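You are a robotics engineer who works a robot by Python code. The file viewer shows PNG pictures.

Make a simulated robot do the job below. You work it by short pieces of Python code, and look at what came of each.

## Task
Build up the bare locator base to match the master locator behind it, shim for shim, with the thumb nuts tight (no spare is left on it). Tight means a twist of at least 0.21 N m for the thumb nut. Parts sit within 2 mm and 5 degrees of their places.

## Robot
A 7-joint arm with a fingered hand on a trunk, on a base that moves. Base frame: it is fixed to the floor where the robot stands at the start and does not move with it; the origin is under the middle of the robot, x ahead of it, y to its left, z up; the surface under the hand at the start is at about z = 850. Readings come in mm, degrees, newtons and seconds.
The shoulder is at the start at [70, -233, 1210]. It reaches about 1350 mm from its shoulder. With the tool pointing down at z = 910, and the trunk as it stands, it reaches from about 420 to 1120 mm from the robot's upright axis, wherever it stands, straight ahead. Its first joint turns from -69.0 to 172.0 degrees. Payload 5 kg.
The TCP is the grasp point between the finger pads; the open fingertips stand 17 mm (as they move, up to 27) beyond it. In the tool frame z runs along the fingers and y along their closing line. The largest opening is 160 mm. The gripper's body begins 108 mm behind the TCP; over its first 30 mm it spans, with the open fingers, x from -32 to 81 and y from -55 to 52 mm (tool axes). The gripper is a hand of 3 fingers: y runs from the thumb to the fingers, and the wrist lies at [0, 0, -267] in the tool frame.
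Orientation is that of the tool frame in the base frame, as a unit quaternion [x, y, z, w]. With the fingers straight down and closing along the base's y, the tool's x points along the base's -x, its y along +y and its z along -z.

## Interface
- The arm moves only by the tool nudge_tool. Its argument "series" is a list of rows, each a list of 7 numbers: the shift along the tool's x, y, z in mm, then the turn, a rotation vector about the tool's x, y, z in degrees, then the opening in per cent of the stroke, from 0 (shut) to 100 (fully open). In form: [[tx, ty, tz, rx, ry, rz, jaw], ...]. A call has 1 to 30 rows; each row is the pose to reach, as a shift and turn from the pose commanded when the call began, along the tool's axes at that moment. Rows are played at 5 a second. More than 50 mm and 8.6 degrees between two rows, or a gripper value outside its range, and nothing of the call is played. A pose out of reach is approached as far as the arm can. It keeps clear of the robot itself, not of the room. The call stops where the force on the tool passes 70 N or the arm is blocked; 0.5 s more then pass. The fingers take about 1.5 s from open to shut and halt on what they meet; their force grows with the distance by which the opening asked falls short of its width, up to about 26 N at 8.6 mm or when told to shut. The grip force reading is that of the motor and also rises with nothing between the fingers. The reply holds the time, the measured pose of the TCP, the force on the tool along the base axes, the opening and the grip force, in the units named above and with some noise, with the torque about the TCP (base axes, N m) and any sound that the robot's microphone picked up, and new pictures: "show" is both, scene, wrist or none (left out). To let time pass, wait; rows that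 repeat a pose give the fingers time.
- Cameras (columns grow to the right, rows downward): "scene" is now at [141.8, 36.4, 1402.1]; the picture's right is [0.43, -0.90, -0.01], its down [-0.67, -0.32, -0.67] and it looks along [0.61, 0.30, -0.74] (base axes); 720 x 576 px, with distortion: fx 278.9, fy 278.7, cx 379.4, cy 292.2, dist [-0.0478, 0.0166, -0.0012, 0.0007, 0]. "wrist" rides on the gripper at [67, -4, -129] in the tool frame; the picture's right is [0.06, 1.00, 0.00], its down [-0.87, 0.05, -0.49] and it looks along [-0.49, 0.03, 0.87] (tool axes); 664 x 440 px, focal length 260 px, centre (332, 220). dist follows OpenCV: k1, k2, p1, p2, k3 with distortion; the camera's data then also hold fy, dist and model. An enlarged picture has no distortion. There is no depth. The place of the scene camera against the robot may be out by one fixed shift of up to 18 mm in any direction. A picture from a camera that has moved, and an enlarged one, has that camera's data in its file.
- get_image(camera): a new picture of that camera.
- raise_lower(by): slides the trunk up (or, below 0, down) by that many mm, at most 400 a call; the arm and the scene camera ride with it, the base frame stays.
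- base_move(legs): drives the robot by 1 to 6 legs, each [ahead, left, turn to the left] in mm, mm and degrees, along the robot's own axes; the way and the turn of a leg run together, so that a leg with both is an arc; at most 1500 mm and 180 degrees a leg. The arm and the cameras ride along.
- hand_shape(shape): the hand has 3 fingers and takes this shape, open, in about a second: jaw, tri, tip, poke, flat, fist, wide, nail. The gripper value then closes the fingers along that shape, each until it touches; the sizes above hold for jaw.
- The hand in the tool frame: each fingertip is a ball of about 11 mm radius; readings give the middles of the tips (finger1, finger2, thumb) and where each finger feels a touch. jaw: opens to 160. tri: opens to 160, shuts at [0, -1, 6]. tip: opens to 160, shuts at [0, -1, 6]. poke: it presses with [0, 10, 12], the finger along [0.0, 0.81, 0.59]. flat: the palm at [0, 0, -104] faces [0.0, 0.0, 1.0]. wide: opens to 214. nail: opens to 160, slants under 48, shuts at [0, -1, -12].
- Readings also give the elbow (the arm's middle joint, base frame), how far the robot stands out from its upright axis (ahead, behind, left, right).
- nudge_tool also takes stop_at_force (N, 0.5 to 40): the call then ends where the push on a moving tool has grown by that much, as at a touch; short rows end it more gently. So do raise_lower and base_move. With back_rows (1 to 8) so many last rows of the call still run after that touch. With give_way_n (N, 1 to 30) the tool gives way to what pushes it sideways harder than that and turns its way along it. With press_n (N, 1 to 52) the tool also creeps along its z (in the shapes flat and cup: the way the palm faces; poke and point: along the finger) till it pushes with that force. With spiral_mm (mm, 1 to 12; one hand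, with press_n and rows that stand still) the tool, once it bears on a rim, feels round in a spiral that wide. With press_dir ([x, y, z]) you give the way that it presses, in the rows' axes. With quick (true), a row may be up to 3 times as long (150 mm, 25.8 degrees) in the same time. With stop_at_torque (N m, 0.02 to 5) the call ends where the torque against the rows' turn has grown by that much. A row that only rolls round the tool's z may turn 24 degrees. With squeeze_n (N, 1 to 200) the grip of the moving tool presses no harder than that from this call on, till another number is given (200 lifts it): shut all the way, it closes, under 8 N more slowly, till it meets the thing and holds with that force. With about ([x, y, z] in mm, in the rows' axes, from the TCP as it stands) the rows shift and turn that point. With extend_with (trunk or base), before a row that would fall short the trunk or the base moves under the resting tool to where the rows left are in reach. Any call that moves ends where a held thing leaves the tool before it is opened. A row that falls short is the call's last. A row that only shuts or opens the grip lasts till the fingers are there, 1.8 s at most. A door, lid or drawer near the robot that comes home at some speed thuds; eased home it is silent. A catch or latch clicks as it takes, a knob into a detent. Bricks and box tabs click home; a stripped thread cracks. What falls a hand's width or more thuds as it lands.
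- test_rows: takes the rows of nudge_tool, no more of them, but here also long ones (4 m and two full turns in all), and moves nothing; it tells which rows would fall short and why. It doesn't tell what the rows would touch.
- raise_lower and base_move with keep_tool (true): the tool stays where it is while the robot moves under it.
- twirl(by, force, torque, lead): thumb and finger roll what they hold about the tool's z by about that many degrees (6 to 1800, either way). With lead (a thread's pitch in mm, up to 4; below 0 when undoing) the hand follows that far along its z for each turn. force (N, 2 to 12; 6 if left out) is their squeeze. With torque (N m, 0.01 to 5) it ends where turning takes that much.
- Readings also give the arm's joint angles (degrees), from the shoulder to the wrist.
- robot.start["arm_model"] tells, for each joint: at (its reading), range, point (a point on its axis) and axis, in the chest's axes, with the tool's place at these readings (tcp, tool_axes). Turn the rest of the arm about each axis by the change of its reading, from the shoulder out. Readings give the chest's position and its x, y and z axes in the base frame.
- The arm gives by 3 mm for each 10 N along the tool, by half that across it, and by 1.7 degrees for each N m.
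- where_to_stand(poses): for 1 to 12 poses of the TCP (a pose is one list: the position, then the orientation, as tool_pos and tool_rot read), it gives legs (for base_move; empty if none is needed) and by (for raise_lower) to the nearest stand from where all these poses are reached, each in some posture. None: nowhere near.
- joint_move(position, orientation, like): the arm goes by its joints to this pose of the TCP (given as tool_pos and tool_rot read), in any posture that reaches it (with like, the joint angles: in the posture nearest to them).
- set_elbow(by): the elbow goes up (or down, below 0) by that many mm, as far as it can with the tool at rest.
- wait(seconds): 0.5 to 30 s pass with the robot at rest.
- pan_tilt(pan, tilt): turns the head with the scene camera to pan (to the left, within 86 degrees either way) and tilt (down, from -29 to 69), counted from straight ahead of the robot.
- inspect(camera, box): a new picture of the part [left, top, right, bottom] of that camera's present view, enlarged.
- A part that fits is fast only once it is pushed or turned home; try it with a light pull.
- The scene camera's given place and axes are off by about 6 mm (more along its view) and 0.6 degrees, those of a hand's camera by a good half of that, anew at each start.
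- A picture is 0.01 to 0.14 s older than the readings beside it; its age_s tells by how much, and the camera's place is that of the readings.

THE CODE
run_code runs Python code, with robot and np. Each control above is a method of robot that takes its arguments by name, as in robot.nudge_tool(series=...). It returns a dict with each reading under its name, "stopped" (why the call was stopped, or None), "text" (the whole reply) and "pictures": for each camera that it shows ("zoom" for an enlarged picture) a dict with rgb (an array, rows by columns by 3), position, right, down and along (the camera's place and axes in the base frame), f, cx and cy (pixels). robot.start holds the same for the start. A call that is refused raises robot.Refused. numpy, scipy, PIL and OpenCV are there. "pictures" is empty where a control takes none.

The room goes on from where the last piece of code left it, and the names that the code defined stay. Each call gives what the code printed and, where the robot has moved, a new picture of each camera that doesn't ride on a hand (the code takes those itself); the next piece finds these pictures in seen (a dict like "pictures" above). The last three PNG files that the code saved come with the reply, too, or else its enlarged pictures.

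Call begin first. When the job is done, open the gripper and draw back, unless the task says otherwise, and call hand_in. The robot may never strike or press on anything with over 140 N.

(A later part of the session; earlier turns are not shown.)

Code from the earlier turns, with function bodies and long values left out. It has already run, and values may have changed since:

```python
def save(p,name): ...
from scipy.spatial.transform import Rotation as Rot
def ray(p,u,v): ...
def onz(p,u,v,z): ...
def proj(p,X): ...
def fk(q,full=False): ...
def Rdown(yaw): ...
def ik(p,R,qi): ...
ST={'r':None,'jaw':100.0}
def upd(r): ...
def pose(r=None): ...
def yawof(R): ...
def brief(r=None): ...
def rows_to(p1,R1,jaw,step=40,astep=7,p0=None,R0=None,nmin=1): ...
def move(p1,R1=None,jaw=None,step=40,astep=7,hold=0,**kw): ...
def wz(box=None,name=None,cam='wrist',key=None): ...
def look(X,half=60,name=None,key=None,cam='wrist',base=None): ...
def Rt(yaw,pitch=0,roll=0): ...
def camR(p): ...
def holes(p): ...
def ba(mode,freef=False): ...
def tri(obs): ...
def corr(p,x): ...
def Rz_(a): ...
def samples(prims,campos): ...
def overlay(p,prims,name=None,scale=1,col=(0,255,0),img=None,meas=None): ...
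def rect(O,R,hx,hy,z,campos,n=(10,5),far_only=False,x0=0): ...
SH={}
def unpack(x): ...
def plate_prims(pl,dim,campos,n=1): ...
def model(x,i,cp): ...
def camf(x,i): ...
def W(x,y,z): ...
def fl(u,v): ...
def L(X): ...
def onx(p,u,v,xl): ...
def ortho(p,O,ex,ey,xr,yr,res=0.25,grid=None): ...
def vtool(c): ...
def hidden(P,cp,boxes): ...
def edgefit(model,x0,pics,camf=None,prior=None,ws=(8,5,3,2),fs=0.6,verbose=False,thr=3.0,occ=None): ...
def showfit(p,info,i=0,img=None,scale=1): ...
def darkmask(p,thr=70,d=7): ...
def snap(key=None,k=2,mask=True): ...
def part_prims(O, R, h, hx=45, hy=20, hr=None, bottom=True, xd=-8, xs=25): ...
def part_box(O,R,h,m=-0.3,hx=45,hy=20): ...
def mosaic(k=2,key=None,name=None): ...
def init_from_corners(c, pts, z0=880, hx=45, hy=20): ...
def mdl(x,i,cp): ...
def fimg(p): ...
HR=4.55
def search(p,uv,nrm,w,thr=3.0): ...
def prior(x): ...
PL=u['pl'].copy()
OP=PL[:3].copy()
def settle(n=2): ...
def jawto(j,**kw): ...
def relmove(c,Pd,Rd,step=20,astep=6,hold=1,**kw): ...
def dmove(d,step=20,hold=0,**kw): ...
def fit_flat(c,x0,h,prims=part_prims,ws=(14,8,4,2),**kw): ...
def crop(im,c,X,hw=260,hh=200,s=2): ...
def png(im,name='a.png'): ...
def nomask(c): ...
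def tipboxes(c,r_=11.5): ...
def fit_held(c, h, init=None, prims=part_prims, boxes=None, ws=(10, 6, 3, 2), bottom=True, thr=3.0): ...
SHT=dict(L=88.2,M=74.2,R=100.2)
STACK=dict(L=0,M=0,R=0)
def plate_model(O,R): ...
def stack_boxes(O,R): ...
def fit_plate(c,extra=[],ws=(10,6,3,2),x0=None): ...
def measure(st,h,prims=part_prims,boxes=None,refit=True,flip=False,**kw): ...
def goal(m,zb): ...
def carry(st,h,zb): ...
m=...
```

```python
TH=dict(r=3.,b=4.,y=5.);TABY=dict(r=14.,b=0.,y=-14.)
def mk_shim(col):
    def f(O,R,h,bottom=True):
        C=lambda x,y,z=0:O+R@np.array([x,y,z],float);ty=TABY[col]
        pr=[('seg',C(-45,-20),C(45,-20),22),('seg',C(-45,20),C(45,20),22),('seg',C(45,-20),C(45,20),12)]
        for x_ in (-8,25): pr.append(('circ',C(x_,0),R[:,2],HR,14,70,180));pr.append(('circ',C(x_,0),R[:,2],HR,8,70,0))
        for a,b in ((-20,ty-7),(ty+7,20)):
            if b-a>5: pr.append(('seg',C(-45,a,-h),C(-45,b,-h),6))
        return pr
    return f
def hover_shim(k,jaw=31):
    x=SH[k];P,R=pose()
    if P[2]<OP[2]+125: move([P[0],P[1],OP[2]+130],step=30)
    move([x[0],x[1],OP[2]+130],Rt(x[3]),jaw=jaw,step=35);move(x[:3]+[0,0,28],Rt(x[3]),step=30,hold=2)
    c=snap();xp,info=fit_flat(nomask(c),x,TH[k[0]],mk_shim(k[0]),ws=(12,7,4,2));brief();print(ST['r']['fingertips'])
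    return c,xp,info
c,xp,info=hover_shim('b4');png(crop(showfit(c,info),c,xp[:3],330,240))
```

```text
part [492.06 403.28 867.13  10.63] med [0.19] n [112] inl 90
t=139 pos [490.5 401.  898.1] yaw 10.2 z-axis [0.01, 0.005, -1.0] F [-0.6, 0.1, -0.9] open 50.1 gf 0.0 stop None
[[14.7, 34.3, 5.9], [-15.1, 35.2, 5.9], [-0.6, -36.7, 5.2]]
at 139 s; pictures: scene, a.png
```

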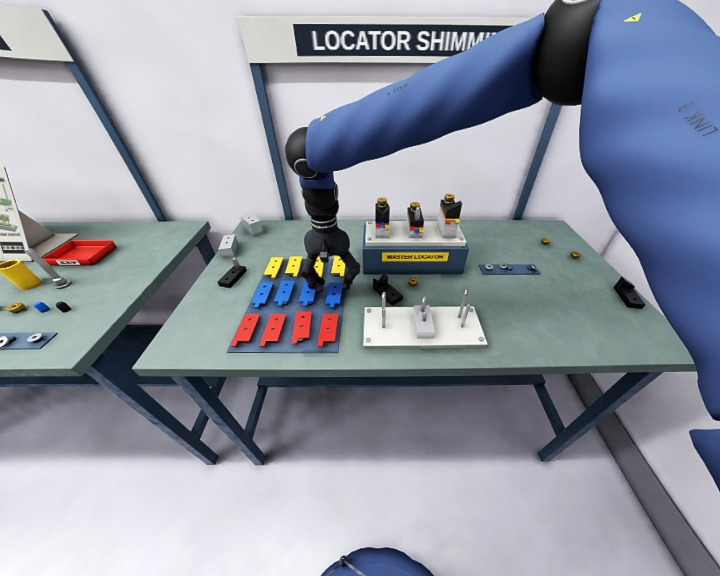

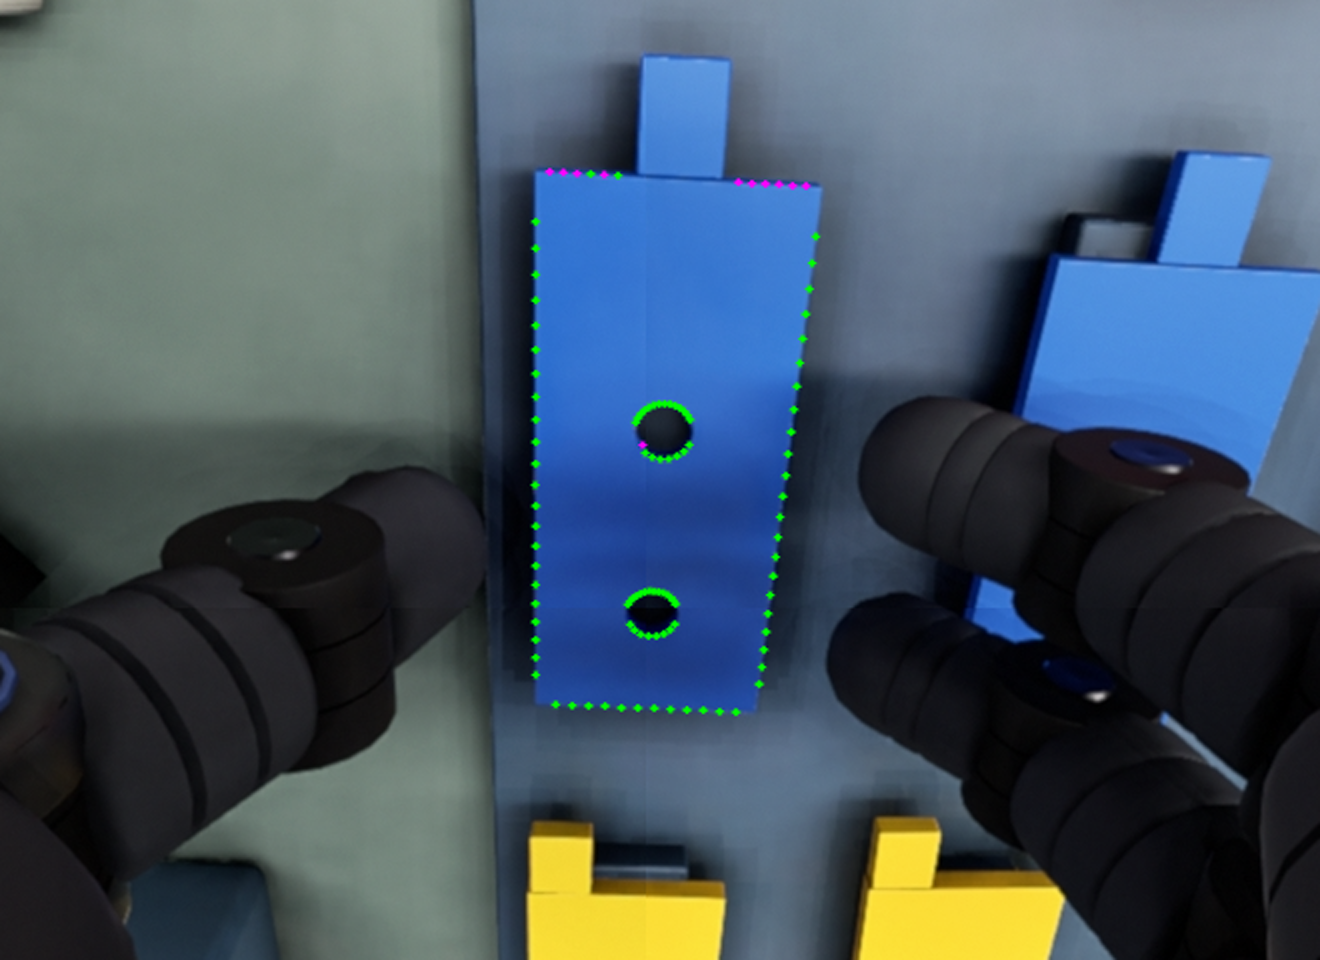

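```python
def mk_shim(col):
    def f(O,R,h,bottom=True):
        C=lambda x,y,z=0:O+R@np.array([x,y,z],float)
        pr=[('seg',C(-45,-20),C(45,-20),26),('seg',C(-45,20),C(45,20),26),('seg',C(45,-20),C(45,20),14)]
        for x_ in (-8,25): pr.append(('circ',C(x_,0),R[:,2],HR,16,85,180))
        return pr
    return f
k='b4';h=TH[k[0]]
xp,info=fit_flat(nomask(c),xp,h,mk_shim(k[0]),ws=(3,2))
relmove(c,xp[:3]+[0,0,-h/2+5.3],Rt(xp[3]),step=4,stop_at_force=3,hold=2);brief();print(ST['r']['text'])
c=snap();xp,info=fit_flat(nomask(c),xp,h,mk_shim(k[0]),ws=(10,6,3,2));P,R=vtool(c);print('part in tool',R.T@(xp[:3]-P),xp[3]-yawof(R))
png(crop(showfit(c,info),c,xp[:3],330,240))
```

```text
part [491.7  403.18 867.68  10.63] med [0.1] n [98] inl 98
STOP: stopped in row 9: the force on the tool changed by as much as was asked; the commanded pose now lies on the row's line, as far along as the tool got
t=141 pos [492.6 402.1 872.3] yaw 10.7 z-axis [-0.0, 0.004, -1.0] F [0.1, 0.1, 1.2] open 50.1 gf 0.1 stop stopped in row 9: the force on the tool changed by as much as was asked; the commanded pose now lies on the row's line, as far along as the tool got
clock: 140.8
tool_pos: [492.6, 402.1, 872.3]
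tool_rot: [-0.093, 0.996, 0.002, 0.0]
wrist_force: [0.1, 0.1, 1.2]
mean force: [-0.81, 0.51, 3.28]
wrist_torque: [0.03, -0.03, 0.04]
opening: 50.1
gripper_force: 0.1
shape: jaw
fingertips: [[14.7, 34.3, 5.9], [-15.1, 35.2, 5.9], [-0.6, -36.7, 5.2]]
touch: [-, [-15.1, 34.1, 19.1], -]
joint angles: [111.1, 3.6, -118.2, 89.9, -63.0, 20.8, 84.9]
elbow: [385.4, 10.9, 1397.4]
joints allow a turn about the tool's z of: [90.0, -270.0]
trunk travel left (down, up): [-600.0, 340.0]
robot x, y, heading: [-247.1, 145.9, 9.3]
stands out: [822.0, 280.0, 280.0, 323.0]
chest position: [-241.0, 144.2, 1209.1]
chest axes: [[0.9863, 0.1646, -0.0051], [-0.1646, 0.9864, 0.0014], [0.0052, -0.0006, 1.0]]
head pan, tilt: [0.1, 41.9]
stopped in row 9: the force on the tool changed by as much as was asked; the commanded pose now lies on the row's line, as far along as the tool got
part [491.16 402.88 866.67  10.57] med [0.12] n [98] inl 97
part in tool [ 0.35 -0.9   5.08] -0.0877014681474968
at 141 s; pictures: scene, a.png
```

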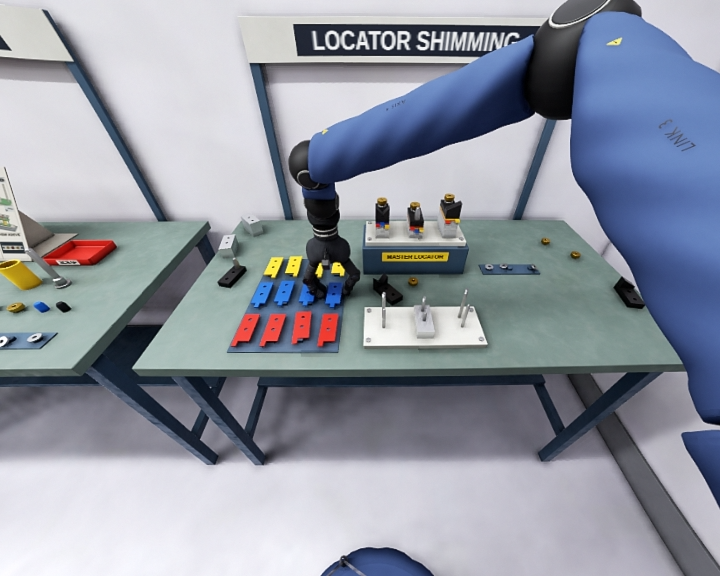

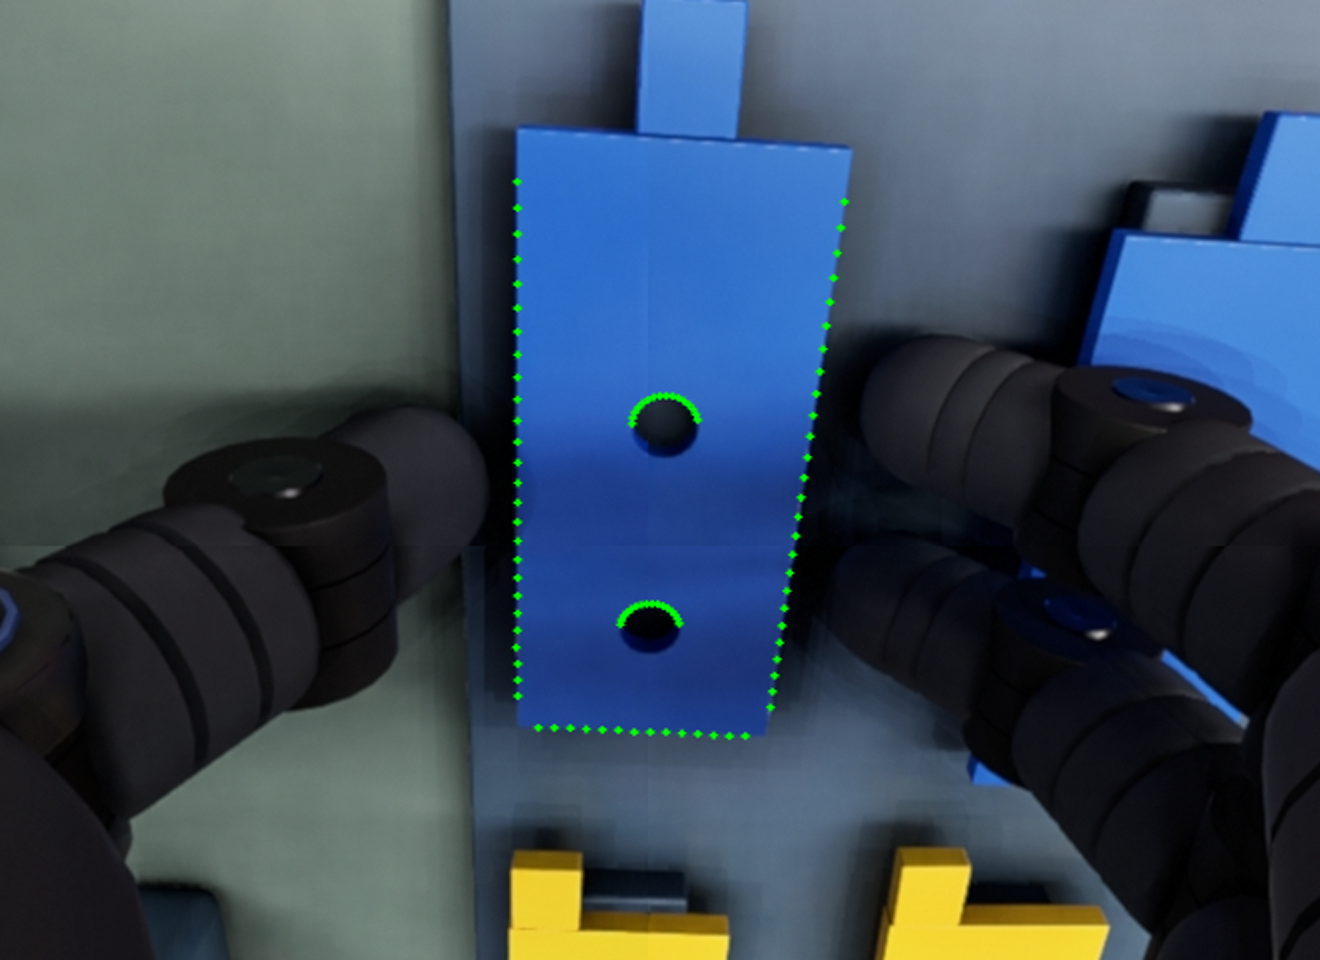

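```python
ST['held']=(R.T@(xp[:3]-P),R.T@Rz_(xp[3]))
r=jawto(0,squeeze_n=14);print(r['opening'],r['gripper_force'],r['fingertips'],r.get('touch'),r['wrist_force'])
dmove([0,0,32],step=8,hold=2);brief();print(ST['r'].get('touch'))
c=snap();O,Rr,info=fit_held(c,h,prims=mk_shim('b'),ws=(14,8,4,2));png(crop(showfit(c,info),c,O,330,240))
```

```text
37.1 14.1 [[15.4, 28.6, 6.3], [-15.3, 29.3, 6.0], [0.4, -28.1, 4.6]] [[14.8, 21.3, 5.8], [-15.0, 20.6, 8.4], [-0.2, -19.3, 6.3]] [0.1, 0.6, 0.2]
t=143 pos [492.9 403.9 903.9] yaw 10.7 z-axis [-0.0, 0.002, -1.0] F [0.0, -0.4, 1.0] open 36.2 gf 14.3 stop None
[[15.9, 20.9, 6.4], [-15.1, 20.0, 5.8], [0.8, -18.4, 7.1]]
held [0.5  0.99 5.41] rot [-0.1  -0.24 -0.12] med [0.11] n [73] inl 71 sd [0.05 0.02 0.1  0.22 0.08 0.03]
at 143 s; pictures: scene, a.png
```

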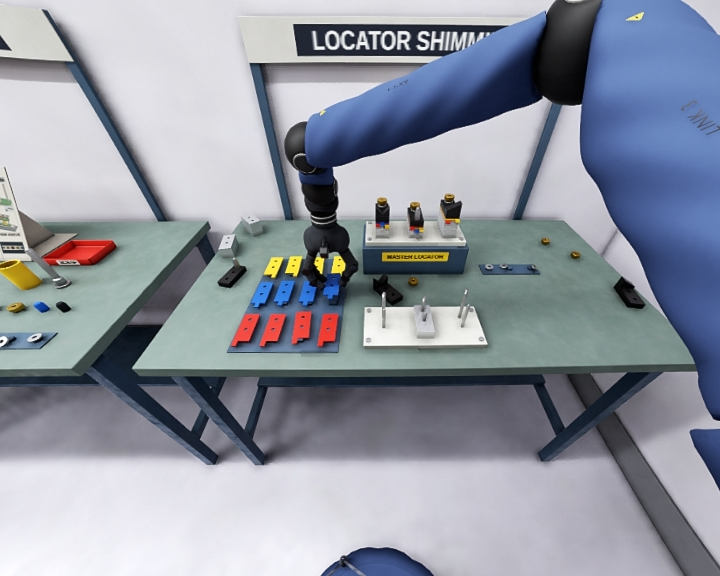

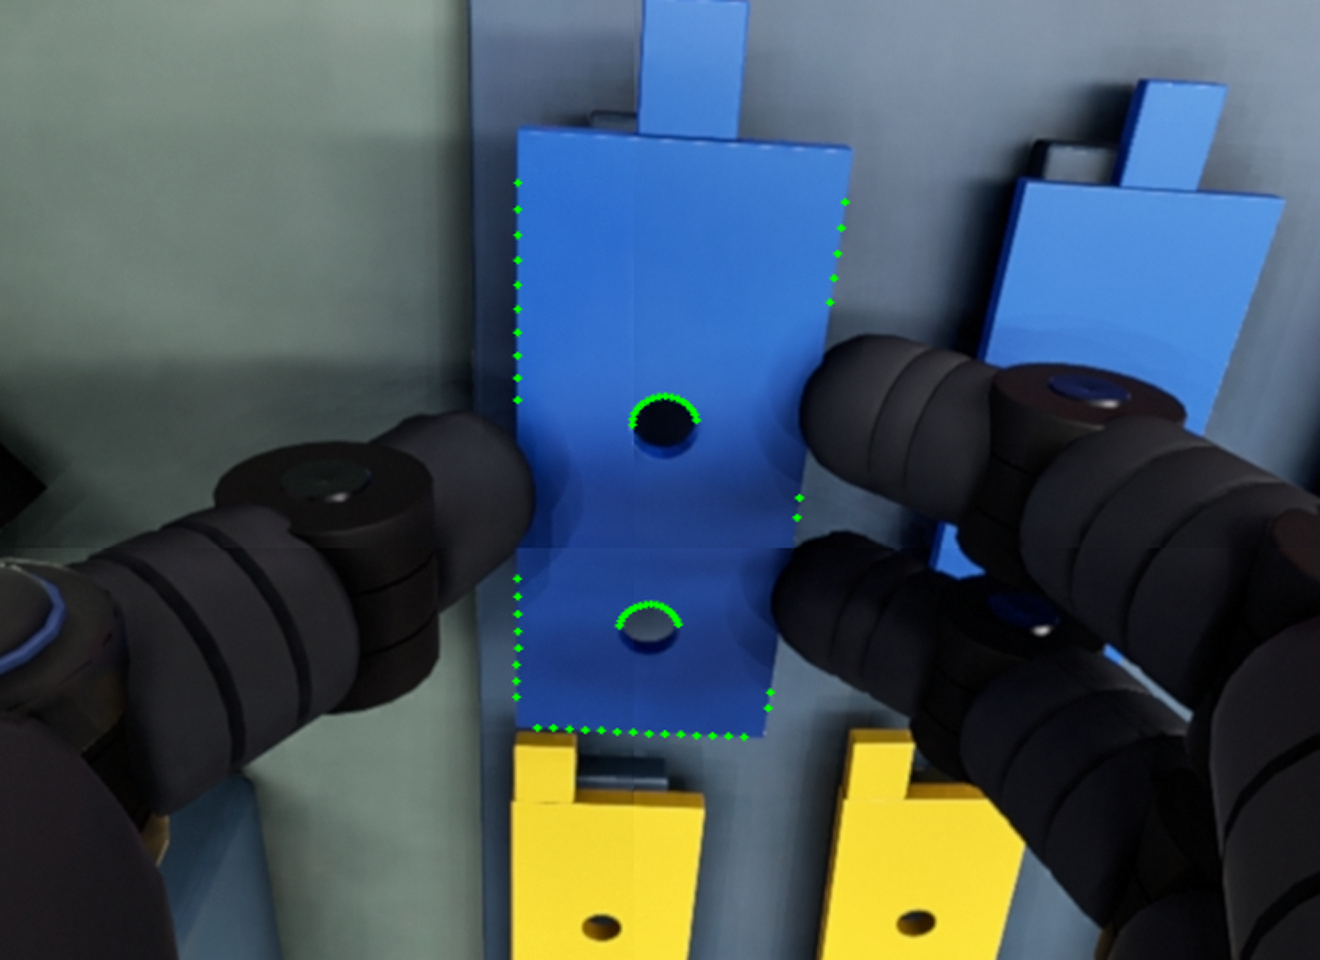

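```python
import io,contextlib
def quiet(f,*a,**k):
    with contextlib.redirect_stdout(io.StringIO()): return f(*a,**k)
def rep(m,tag=''):
    print(tag,'z %.1f'%m['z'],'stud',m['sb'][:2]-[25,0],'dowel',m['db'][:2]-[-8,0],'rot',m['rv'],'F',ST['r']['wrist_force'],'held',ST['held'][0])
def align(st,h,zb,tol=0.45,n=4,**kw):
    m=quiet(measure,st,h,**kw);rep(m,'align')
    for it in range(n):
        if m['err']<tol and abs(m['z']-zb)<1.5 and np.abs(m['rv']).max()<0.7: break
        relmove(m['c'],*goal(m,zb),hold=2);m=quiet(measure,st,h,**kw);rep(m,'align')
    return m
def lower(m,zs,f=4,**kw):
    for zb in zs:
        r=quiet(relmove,m['c'],*goal(m,zb),step=3,hold=1,stop_at_force=f);m=quiet(measure,m['st'],m['h'],**kw);rep(m,'lower->%g%s'%(zb,' STOPPED' if r['stopped'] else ''))
        m['stopped']=r['stopped']
        if r['stopped']: break
    return m
def bring(st,h,ztravel=135):
    P,R=pose();Pg,Rg=carry(st,h,ztravel)
    move([P[0],P[1],Pg[2]],step=25);move(Pg,Rg,step=30);move(*carry(st,h,SHT[st]+9),step=15,hold=2)
bring('M',h);kw=dict(prims=mk_shim('b'))
m=align('M',h,SHT['M']+3,**kw);png(ST['im'],'a.png')
m=lower(m,[SHT['M']-9,SHT['M']-17],**kw);png(ST['im'],'b.png')
```

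```text
STOP: stopped in row 4: the held thing left the tool; the commanded pose is now the measured one
align z 85.5 stud [-12.73  -0.18] dowel [-12.55  -1.14] rot [-11.72  -5.88   1.08] F [0.1, 0.4, 0.1] held [11.39  0.85  4.24]
align z 80.2 stud [0.08 0.36] dowel [ 0.17 -1.89] rot [ 7.2  -1.41  4.01] F [1.5, 1.6, 6.2] held [12.79 -1.55  2.92]
align z 76.2 stud [1.65 1.53] dowel [1.72 2.05] rot [ 5.92 -3.63 -0.72] F [1.8, 5.6, 9.8] held [11.71 -0.9   6.03]
align z 78.7 stud [-1.01  1.63] dowel [-0.79  1.23] rot [-0.4  -6.59  0.67] F [7.0, 9.5, 11.8] held [14.67 -1.13  5.63]
align z 71.4 stud [-0.21 -0.6 ] dowel [-0.2   0.07] rot [-0.29  0.1  -1.16] F [4.0, 6.6, 9.5] held [12.54 -0.48 10.33]
lower->65.2 STOPPED z 70.3 stud [0.24 0.57] dowel [0.25 0.02] rot [-0.31 -0.17  0.95] F [-2.2, 4.3, 3.1] held [11.51 -1.25 11.8 ]
at 154 s; pictures: scene, a.png, b.png
```

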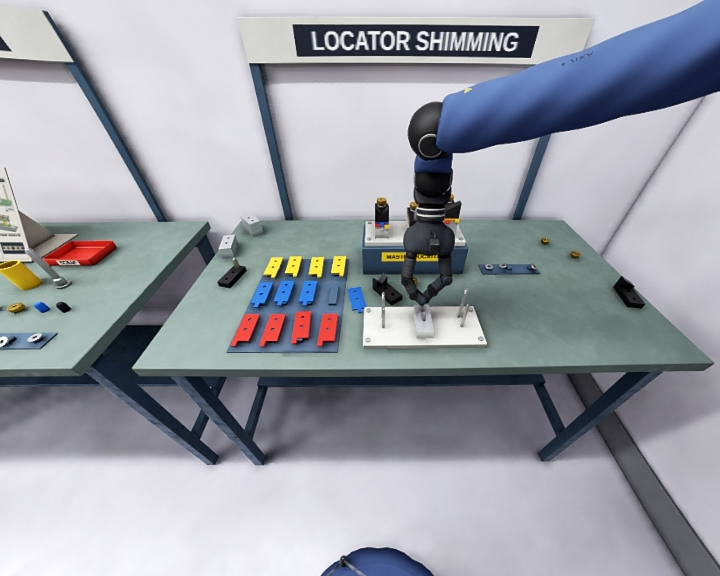

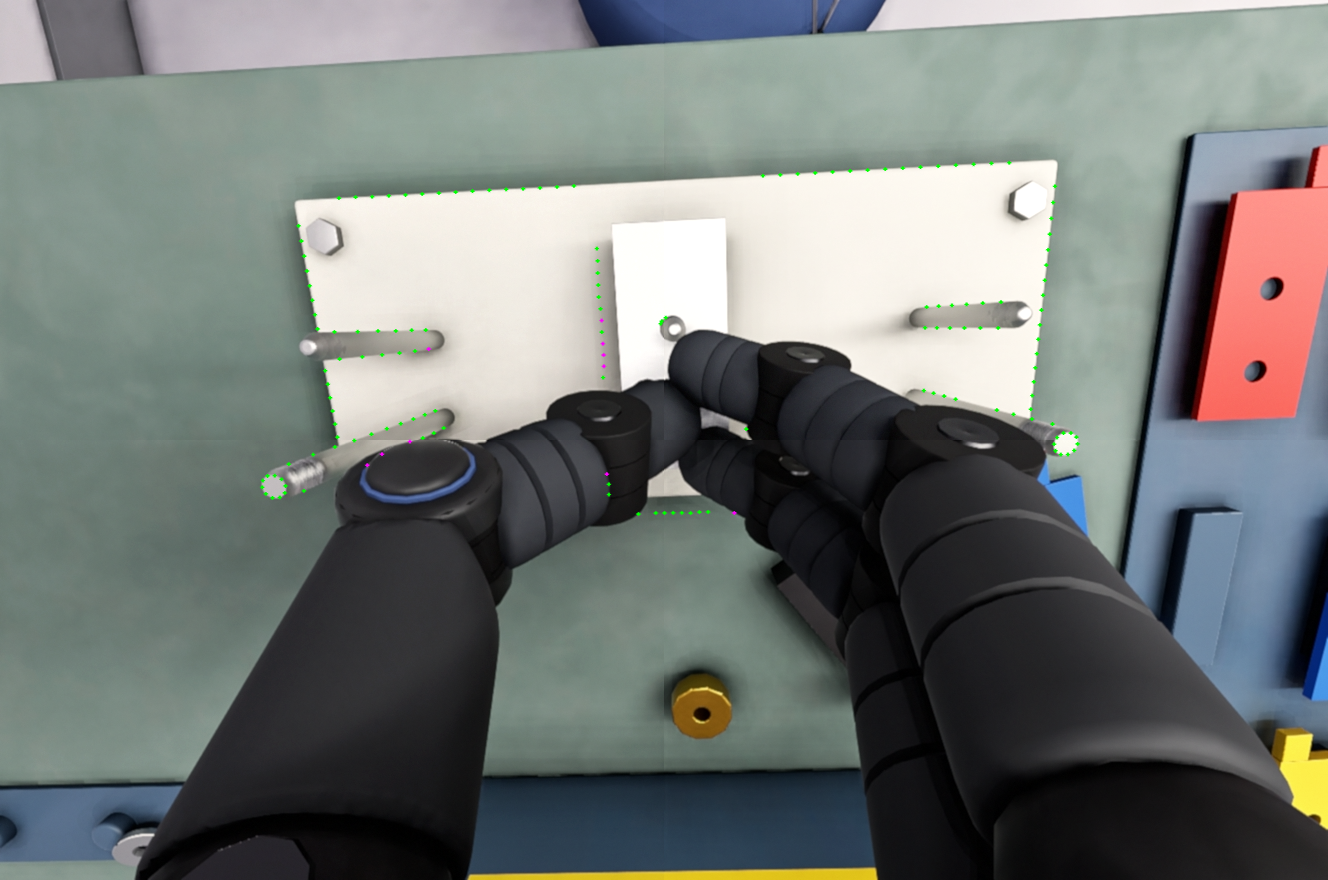

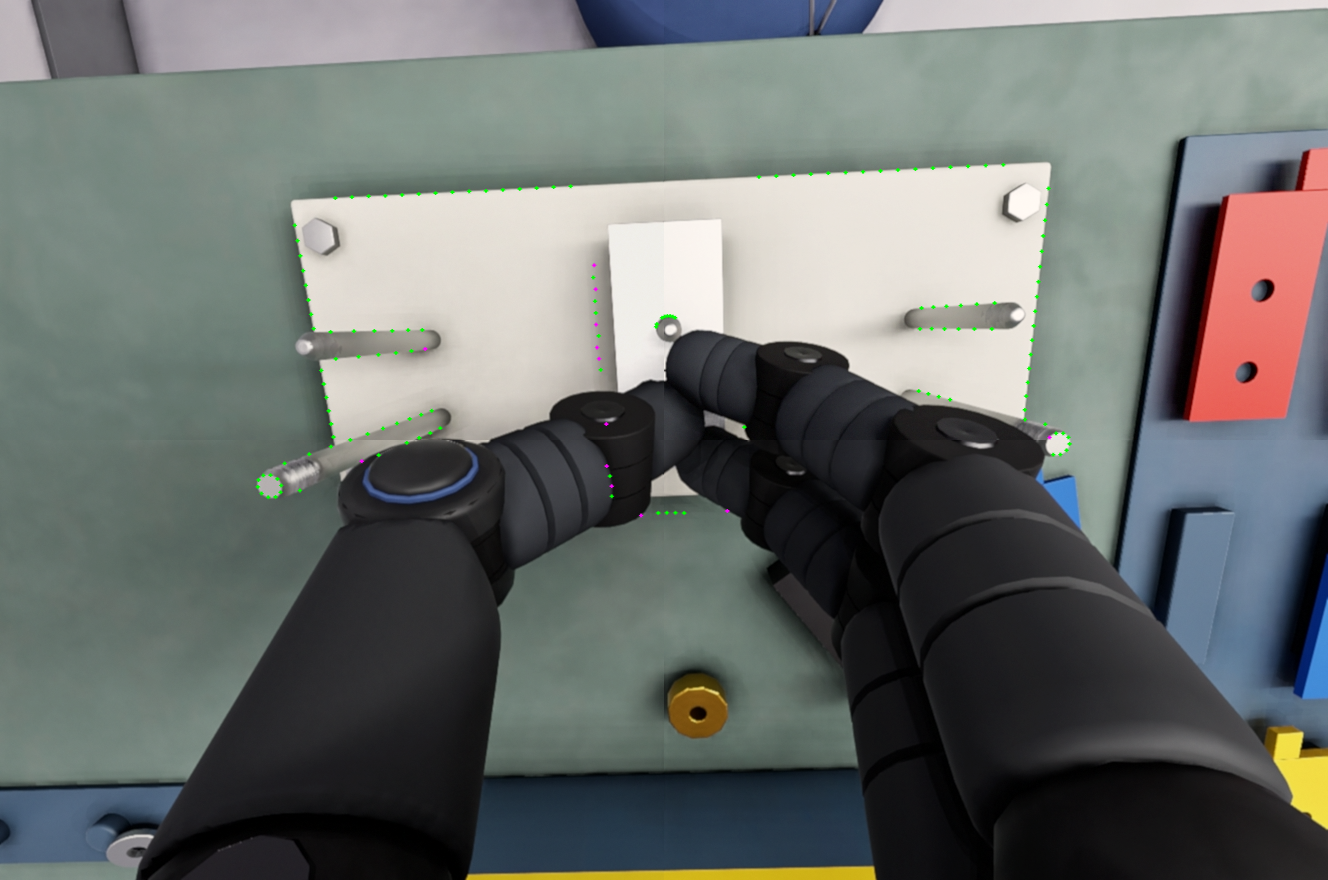

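```python
dmove([0,0,60],step=10);jawto(45);brief()
class Abort(Exception): pass
def chk(r,lo=25):
    if r['stopped'] and 'left the tool' in r['stopped']: raise Abort(r['stopped'])
    if ST['jaw']==0 and r['opening']<lo: raise Abort('grip lost, opening %.1f'%r['opening'])
    return r
move(W(0,0,150),Rt(10.6));move(W(110,190,150),Rt(10.6));move(W(110,190,90),Rt(10.6),hold=2);brief()
c=snap('fall');png(c['rgb'])
```

```text
t=158 pos [ 427.5  144.4 1007.5] yaw 4.2 z-axis [-0.287, -0.059, -0.956] F [0.3, 0.5, 0.1] open 71.2 gf 0.1 stop None
t=163 pos [486.4 349.5 956.7] yaw 10.6 z-axis [-0.004, -0.002, -1.0] F [0.3, 0.9, -0.2] open 71.2 gf 0.0 stop None
at 163 s; pictures: scene, a.png
```

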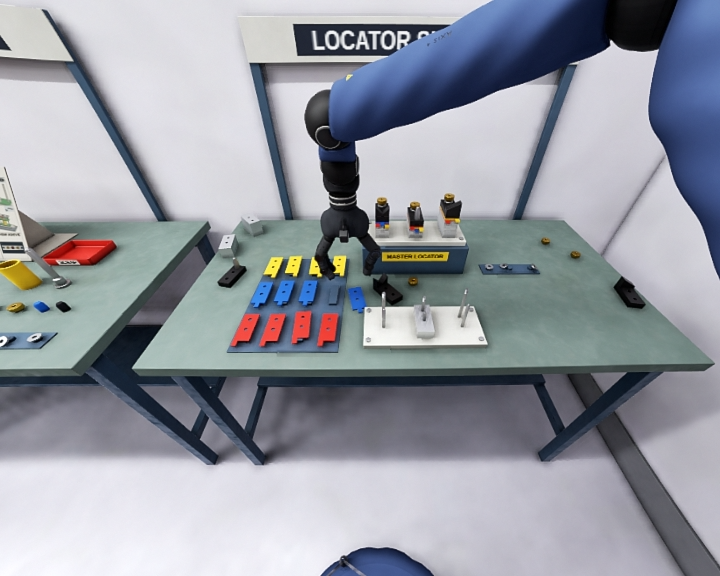

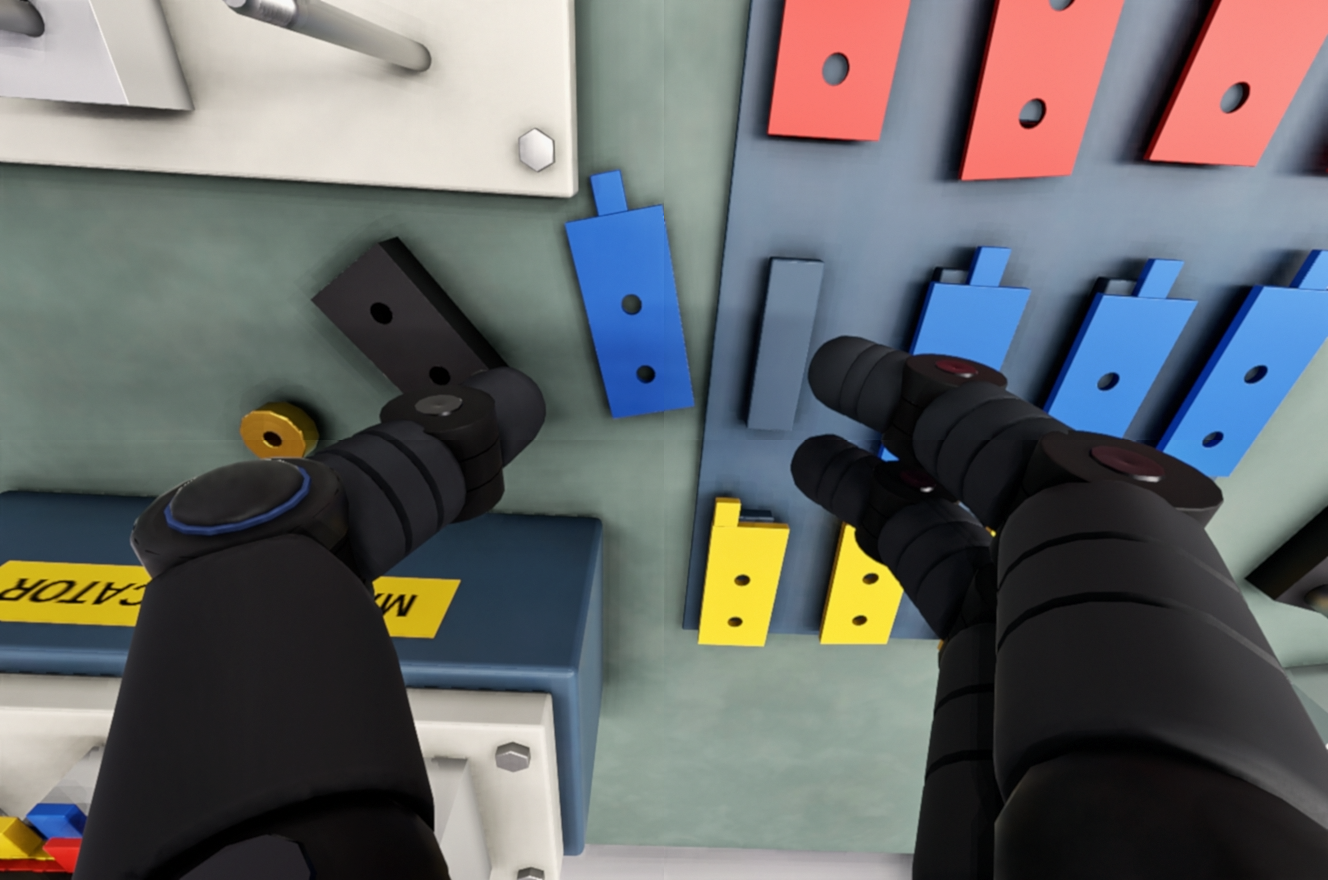

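```python
xs_,e=init_from_corners(c,[(566,223),(612,418),(694,406),(664,204),(631,304),(646,374)],855);print(L(xs_[:3]),xs_[3]-PL[3],e)
xfall,info=fit_flat(nomask(c),xs_,4,mk_shim('b'),ws=(4,2))
xv,e=init_from_corners(c,[None,(385,240),(311,299),None,(439,376),(381,313)],868);print(L(xv[:3]),xv[3]-PL[3],e)
print('box corner',L(onz(c,601,519,850.7)),L(onz(c,585,853,850.7)),'nut1',L(onz(c,272,438,870)))
move(W(110,190,130),Rt(10.6));move([xv[0],xv[1],OP[2]+130],Rt(xv[3]-180),jaw=40);move([xv[0],xv[1],OP[2]+70],Rt(xv[3]-180),hold=2);brief()
c=snap('vee');png(c['rgb'])
```

```text
[114.66 174.84 -10.8 ] 12.732309911444988 0.7210137812035682
part [493.28 336.34 855.82  23.88] med [0.06] n [98] inl 98
[132.97  86.33   4.33] 214.6091091687055 2.578584677340362
box corner [229.22 159.05 -16.04] [615.94 144.34 -16.04] nut1 [175.59   7.53   3.26]
t=166 pos [525.9 253.6 937.5] yaw 45.3 z-axis [-0.003, 0.001, -1.0] F [-0.6, -0.6, 0.5] open 63.2 gf 0.1 stop None
at 166 s; pictures: scene, a.png
```

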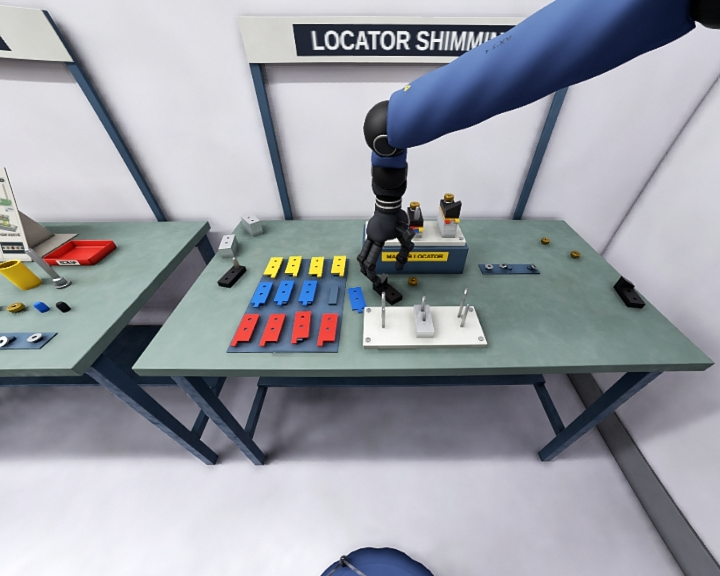

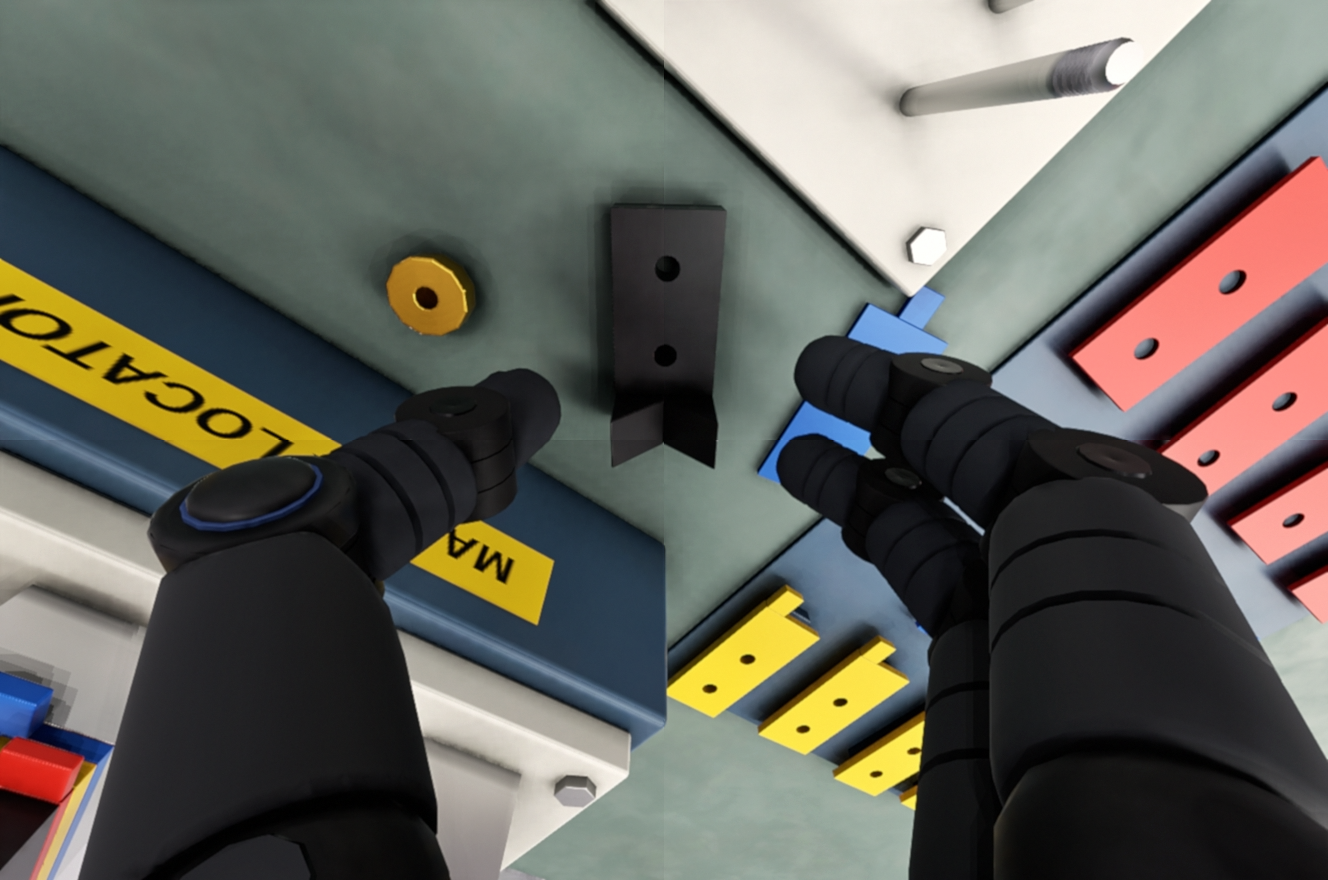

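```python
def loc_prims(O,R,h,bottom=True):
    C=lambda x,y,z=0:O+R@np.array([x,y,z],float)
    pr=[('seg',C(-28,-20),C(45,-20),24),('seg',C(-28,20),C(45,20),24),('seg',C(45,-20),C(45,20),12)]
    for x_ in (-8,25): pr.append(('circ',C(x_,0),R[:,2],HR,20,180))
    return pr
def loc_boxes(O,R): return [part_box(O,R,18),(O,R,[-45,-20.5,0],[-28,20.5,30])]
def grasp_pose(xp,dz,flip=False,dx=0,dy=0.8):
    Rd=Rt(xp[3]+(180 if flip else 0));return xp[:3]+Rz_(xp[3])@[dx,0,0]+[0,0,dz]-Rd[:,1]*dy,Rd
xv,info=fit_flat(nomask(c),np.r_[xv[:2],869,xv[3]],18,loc_prims,ws=(8,5,3,2),thr=1.5);png(crop(showfit(c,info),c,xv[:3]),'a.png')
jawto(35)
relmove(c,*grasp_pose(xv,22,True,-3),step=10,stop_at_force=5);c=snap();xv,info=fit_flat(nomask(c),xv,18,loc_prims,ws=(8,5,3,2),thr=1.5)
relmove(c,*grasp_pose(xv,1.5,True,-3),step=4,stop_at_force=3);brief();print(ST['r'].get('touch'))
c=snap();xv,info=fit_flat(nomask(c),xv,18,loc_prims,ws=(8,5,3,2),thr=1.5);P,R=vtool(c);print('part in tool',R.T@(xv[:3]-P),xv[3]-yawof(R))
png(crop(showfit(c,info),c,xv[:3]),'b.png')
```

```text
part [526.04 251.35 868.67 227.36] med [0.21] n [99] inl 93
part [526.89 252.41 869.77 227.34] med [0.22] n [99] inl 76
t=171 pos [529.9 251.5 869.4] yaw 47.6 z-axis [0.003, -0.007, -1.0] F [-0.3, 0.5, 0.1] open 56.2 gf 0.2 stop None
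None
part [526.57 252.61 869.06 227.49] med [0.31] n [96] inl 66
part in tool [2.04 2.31 0.72] 179.75579646051318
at 171 s; pictures: scene, a.png, b.png
```

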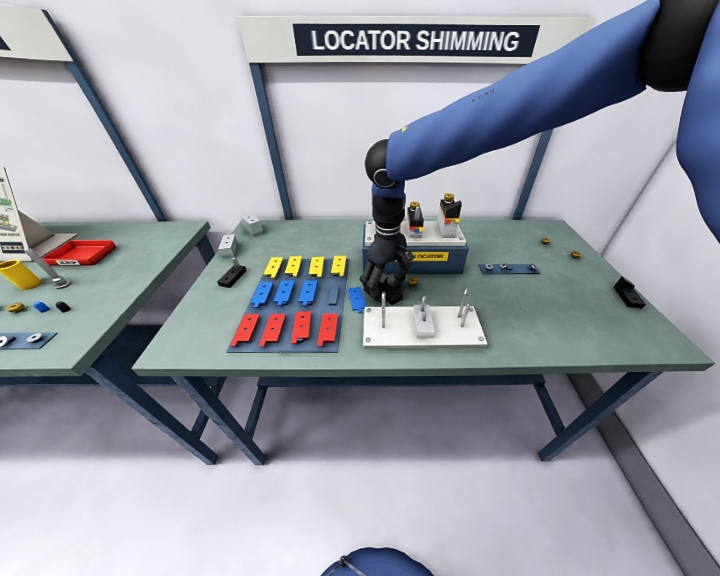

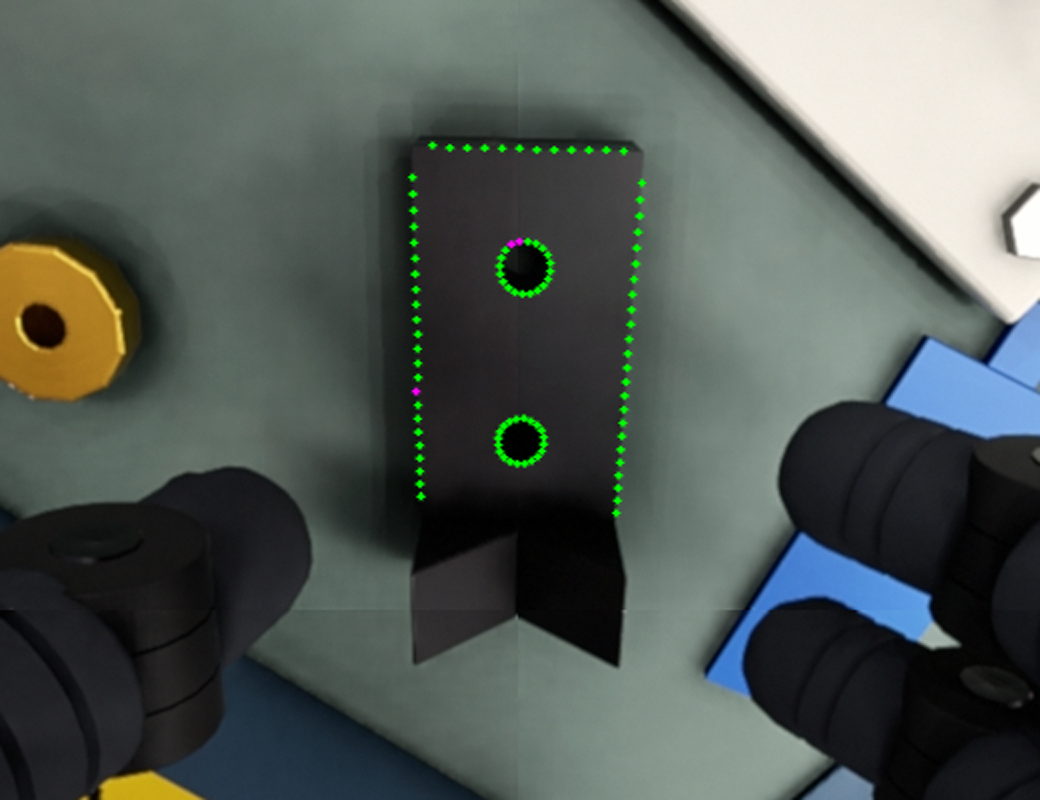

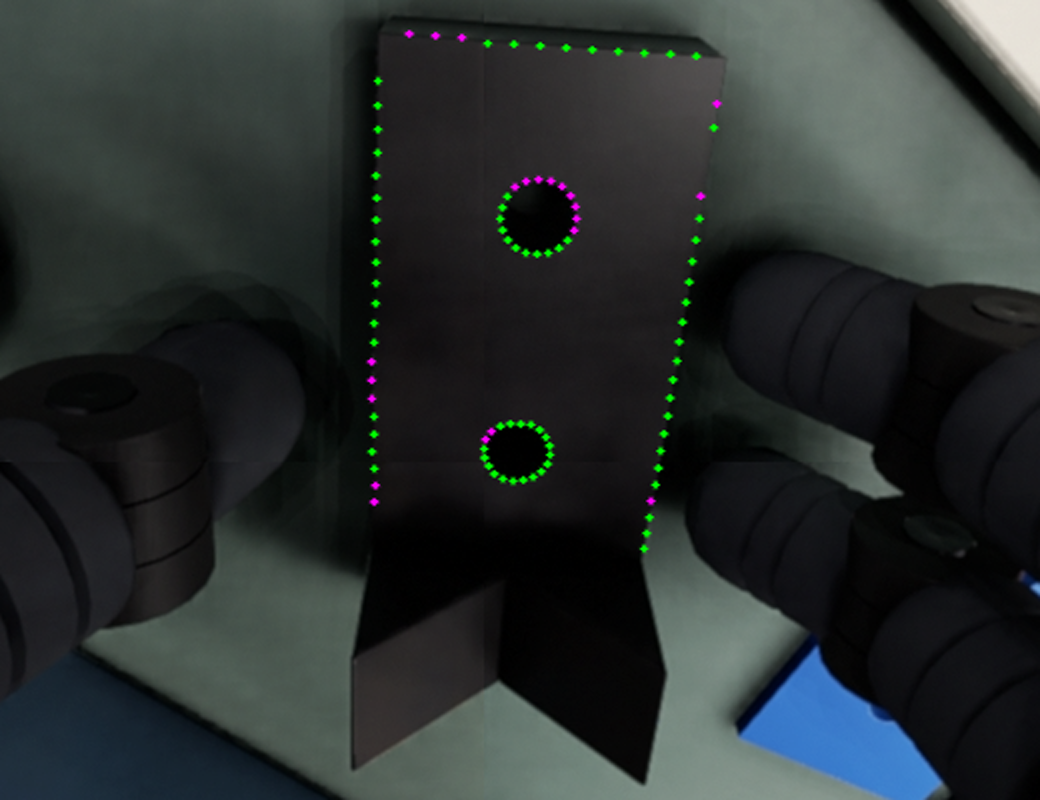

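```python
ST['held']=(R.T@(xv[:3]-P),R.T@Rz_(xv[3]))
r=jawto(0,squeeze_n=200);print(r['opening'],r['gripper_force'],r['fingertips'],r.get('touch'))
chk(dmove([0,0,8],step=4,hold=2));brief()
kwl=dict(prims=loc_prims,boxes=loc_boxes,thr=1.5)
for i in range(3):
    c=snap();O,Rr,info=fit_held(c,18,**kwl);r=upd(robot.wait(seconds=3));print(r['opening'],r['fingertips'],r['mean force'])
png(crop(showfit(c,info),c,O))
```

```text
35.5 25.9 [[15.1, 28.5, 5.9], [-14.5, 28.1, 5.5], [-0.3, -28.0, 4.2]] [[14.8, 21.4, 5.8], [-13.9, 21.2, 5.5], [-0.1, -18.1, 4.3]]
t=174 pos [530.  251.5 879.1] yaw 47.5 z-axis [0.002, -0.005, -1.0] F [0.8, 1.4, -6.2] open 35.3 gf 26.0 stop None
held [2.08 1.89 0.19] rot [   0.27    1.28 -179.49] med [0.48] n [88] inl 51 sd [0.04 0.03 0.09 0.53 0.18 0.05]
35.3 [[15.1, 28.5, 5.9], [-14.5, 28.1, 5.5], [-0.3, -28.0, 4.2]] [-0.03, 0.03, -5.7]
held [2.06 1.94 0.22] rot [   0.06    1.72 -179.56] med [0.36] n [88] inl 57 sd [0.03 0.03 0.09 0.5  0.18 0.05]
35.3 [[15.1, 28.5, 5.9], [-14.5, 28.1, 5.5], [-0.3, -28.0, 4.2]] [0.14, 0.04, -5.85]
held [2.14 1.94 0.09] rot [   0.15    1.78 -179.55] med [0.52] n [87] inl 50 sd [0.04 0.03 0.09 0.52 0.18 0.05]
35.3 [[15.1, 28.5, 5.9], [-14.5, 28.1, 5.5], [-0.3, -28.0, 4.2]] [0.01, 0.14, -5.85]
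at 183 s; pictures: scene, a.png
```

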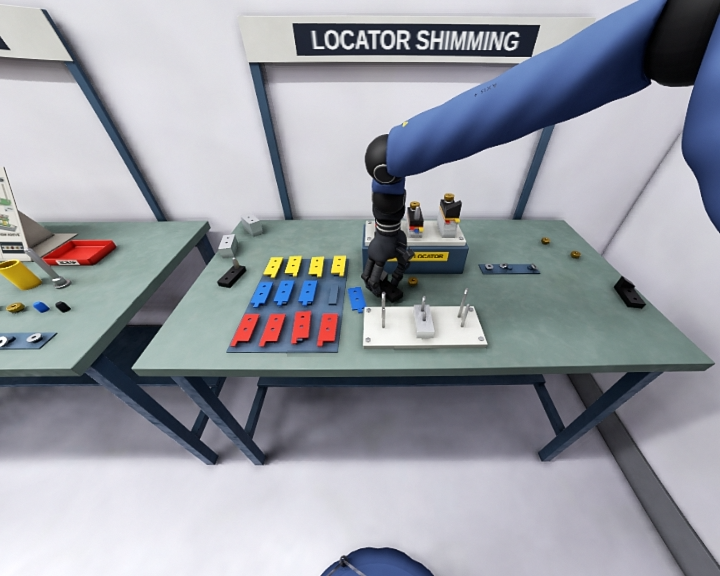

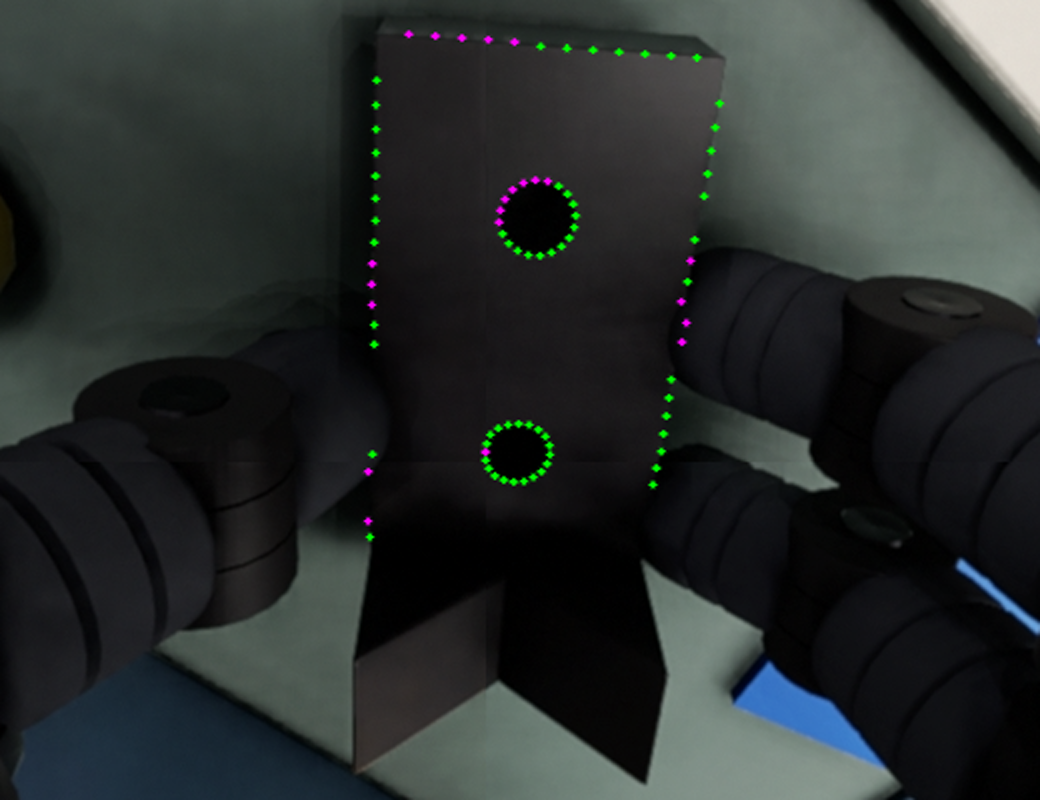

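```python
chk(dmove([0,0,36],step=12))
zl=L(pose()[0])[2]
chk(move(W(135,60,zl),Rt(10.6),step=20));chk(move(W(135,-200,zl),Rt(10.6),step=25));chk(move(W(70,-300,zl),Rt(10.6),step=25))
chk(move(W(70,-300,zl),Rt(100.6),astep=7));chk(move(W(70,-300,zl),Rt(190.6),astep=7));brief();print(ST['r']['joint angles'],ST['r']['stands out'])
chk(move(W(70,-300,10),Rt(190.6),step=12));r=dmove([0,0,-12],step=2,stop_at_force=5);brief()
jawto(38);dmove([0,0,110],step=25);move(W(70,-300,120),Rt(100.6));move(W(70,-300,120),Rt(10.6),hold=2)
c=snap('vee2');png(c['rgb'])
```

```text
t=197 pos [ 539.5 -140.3  915.6] yaw -169.8 z-axis [-0.004, -0.0, -1.0] F [0.9, -0.6, -5.6] open 34.6 gf 26.0 stop None
[124.2, 51.2, -131.1, 107.2, -71.6, 15.7, -129.8] [817.0, 280.0, 280.0, 761.0]
STOP: stopped in row 5: the force on the tool changed by as much as was asked; the commanded pose now lies on the row's line, as far along as the tool got
t=199 pos [ 534.6 -137.7  868.8] yaw -169.1 z-axis [0.004, -0.002, -1.0] F [-0.3, -0.9, -3.8] open 34.6 gf 26.3 stop stopped in row 5: the force on the tool changed by as much as was asked; the commanded pose now lies on the row's line, as far along as the tool got
at 208 s; pictures: scene, a.png
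```

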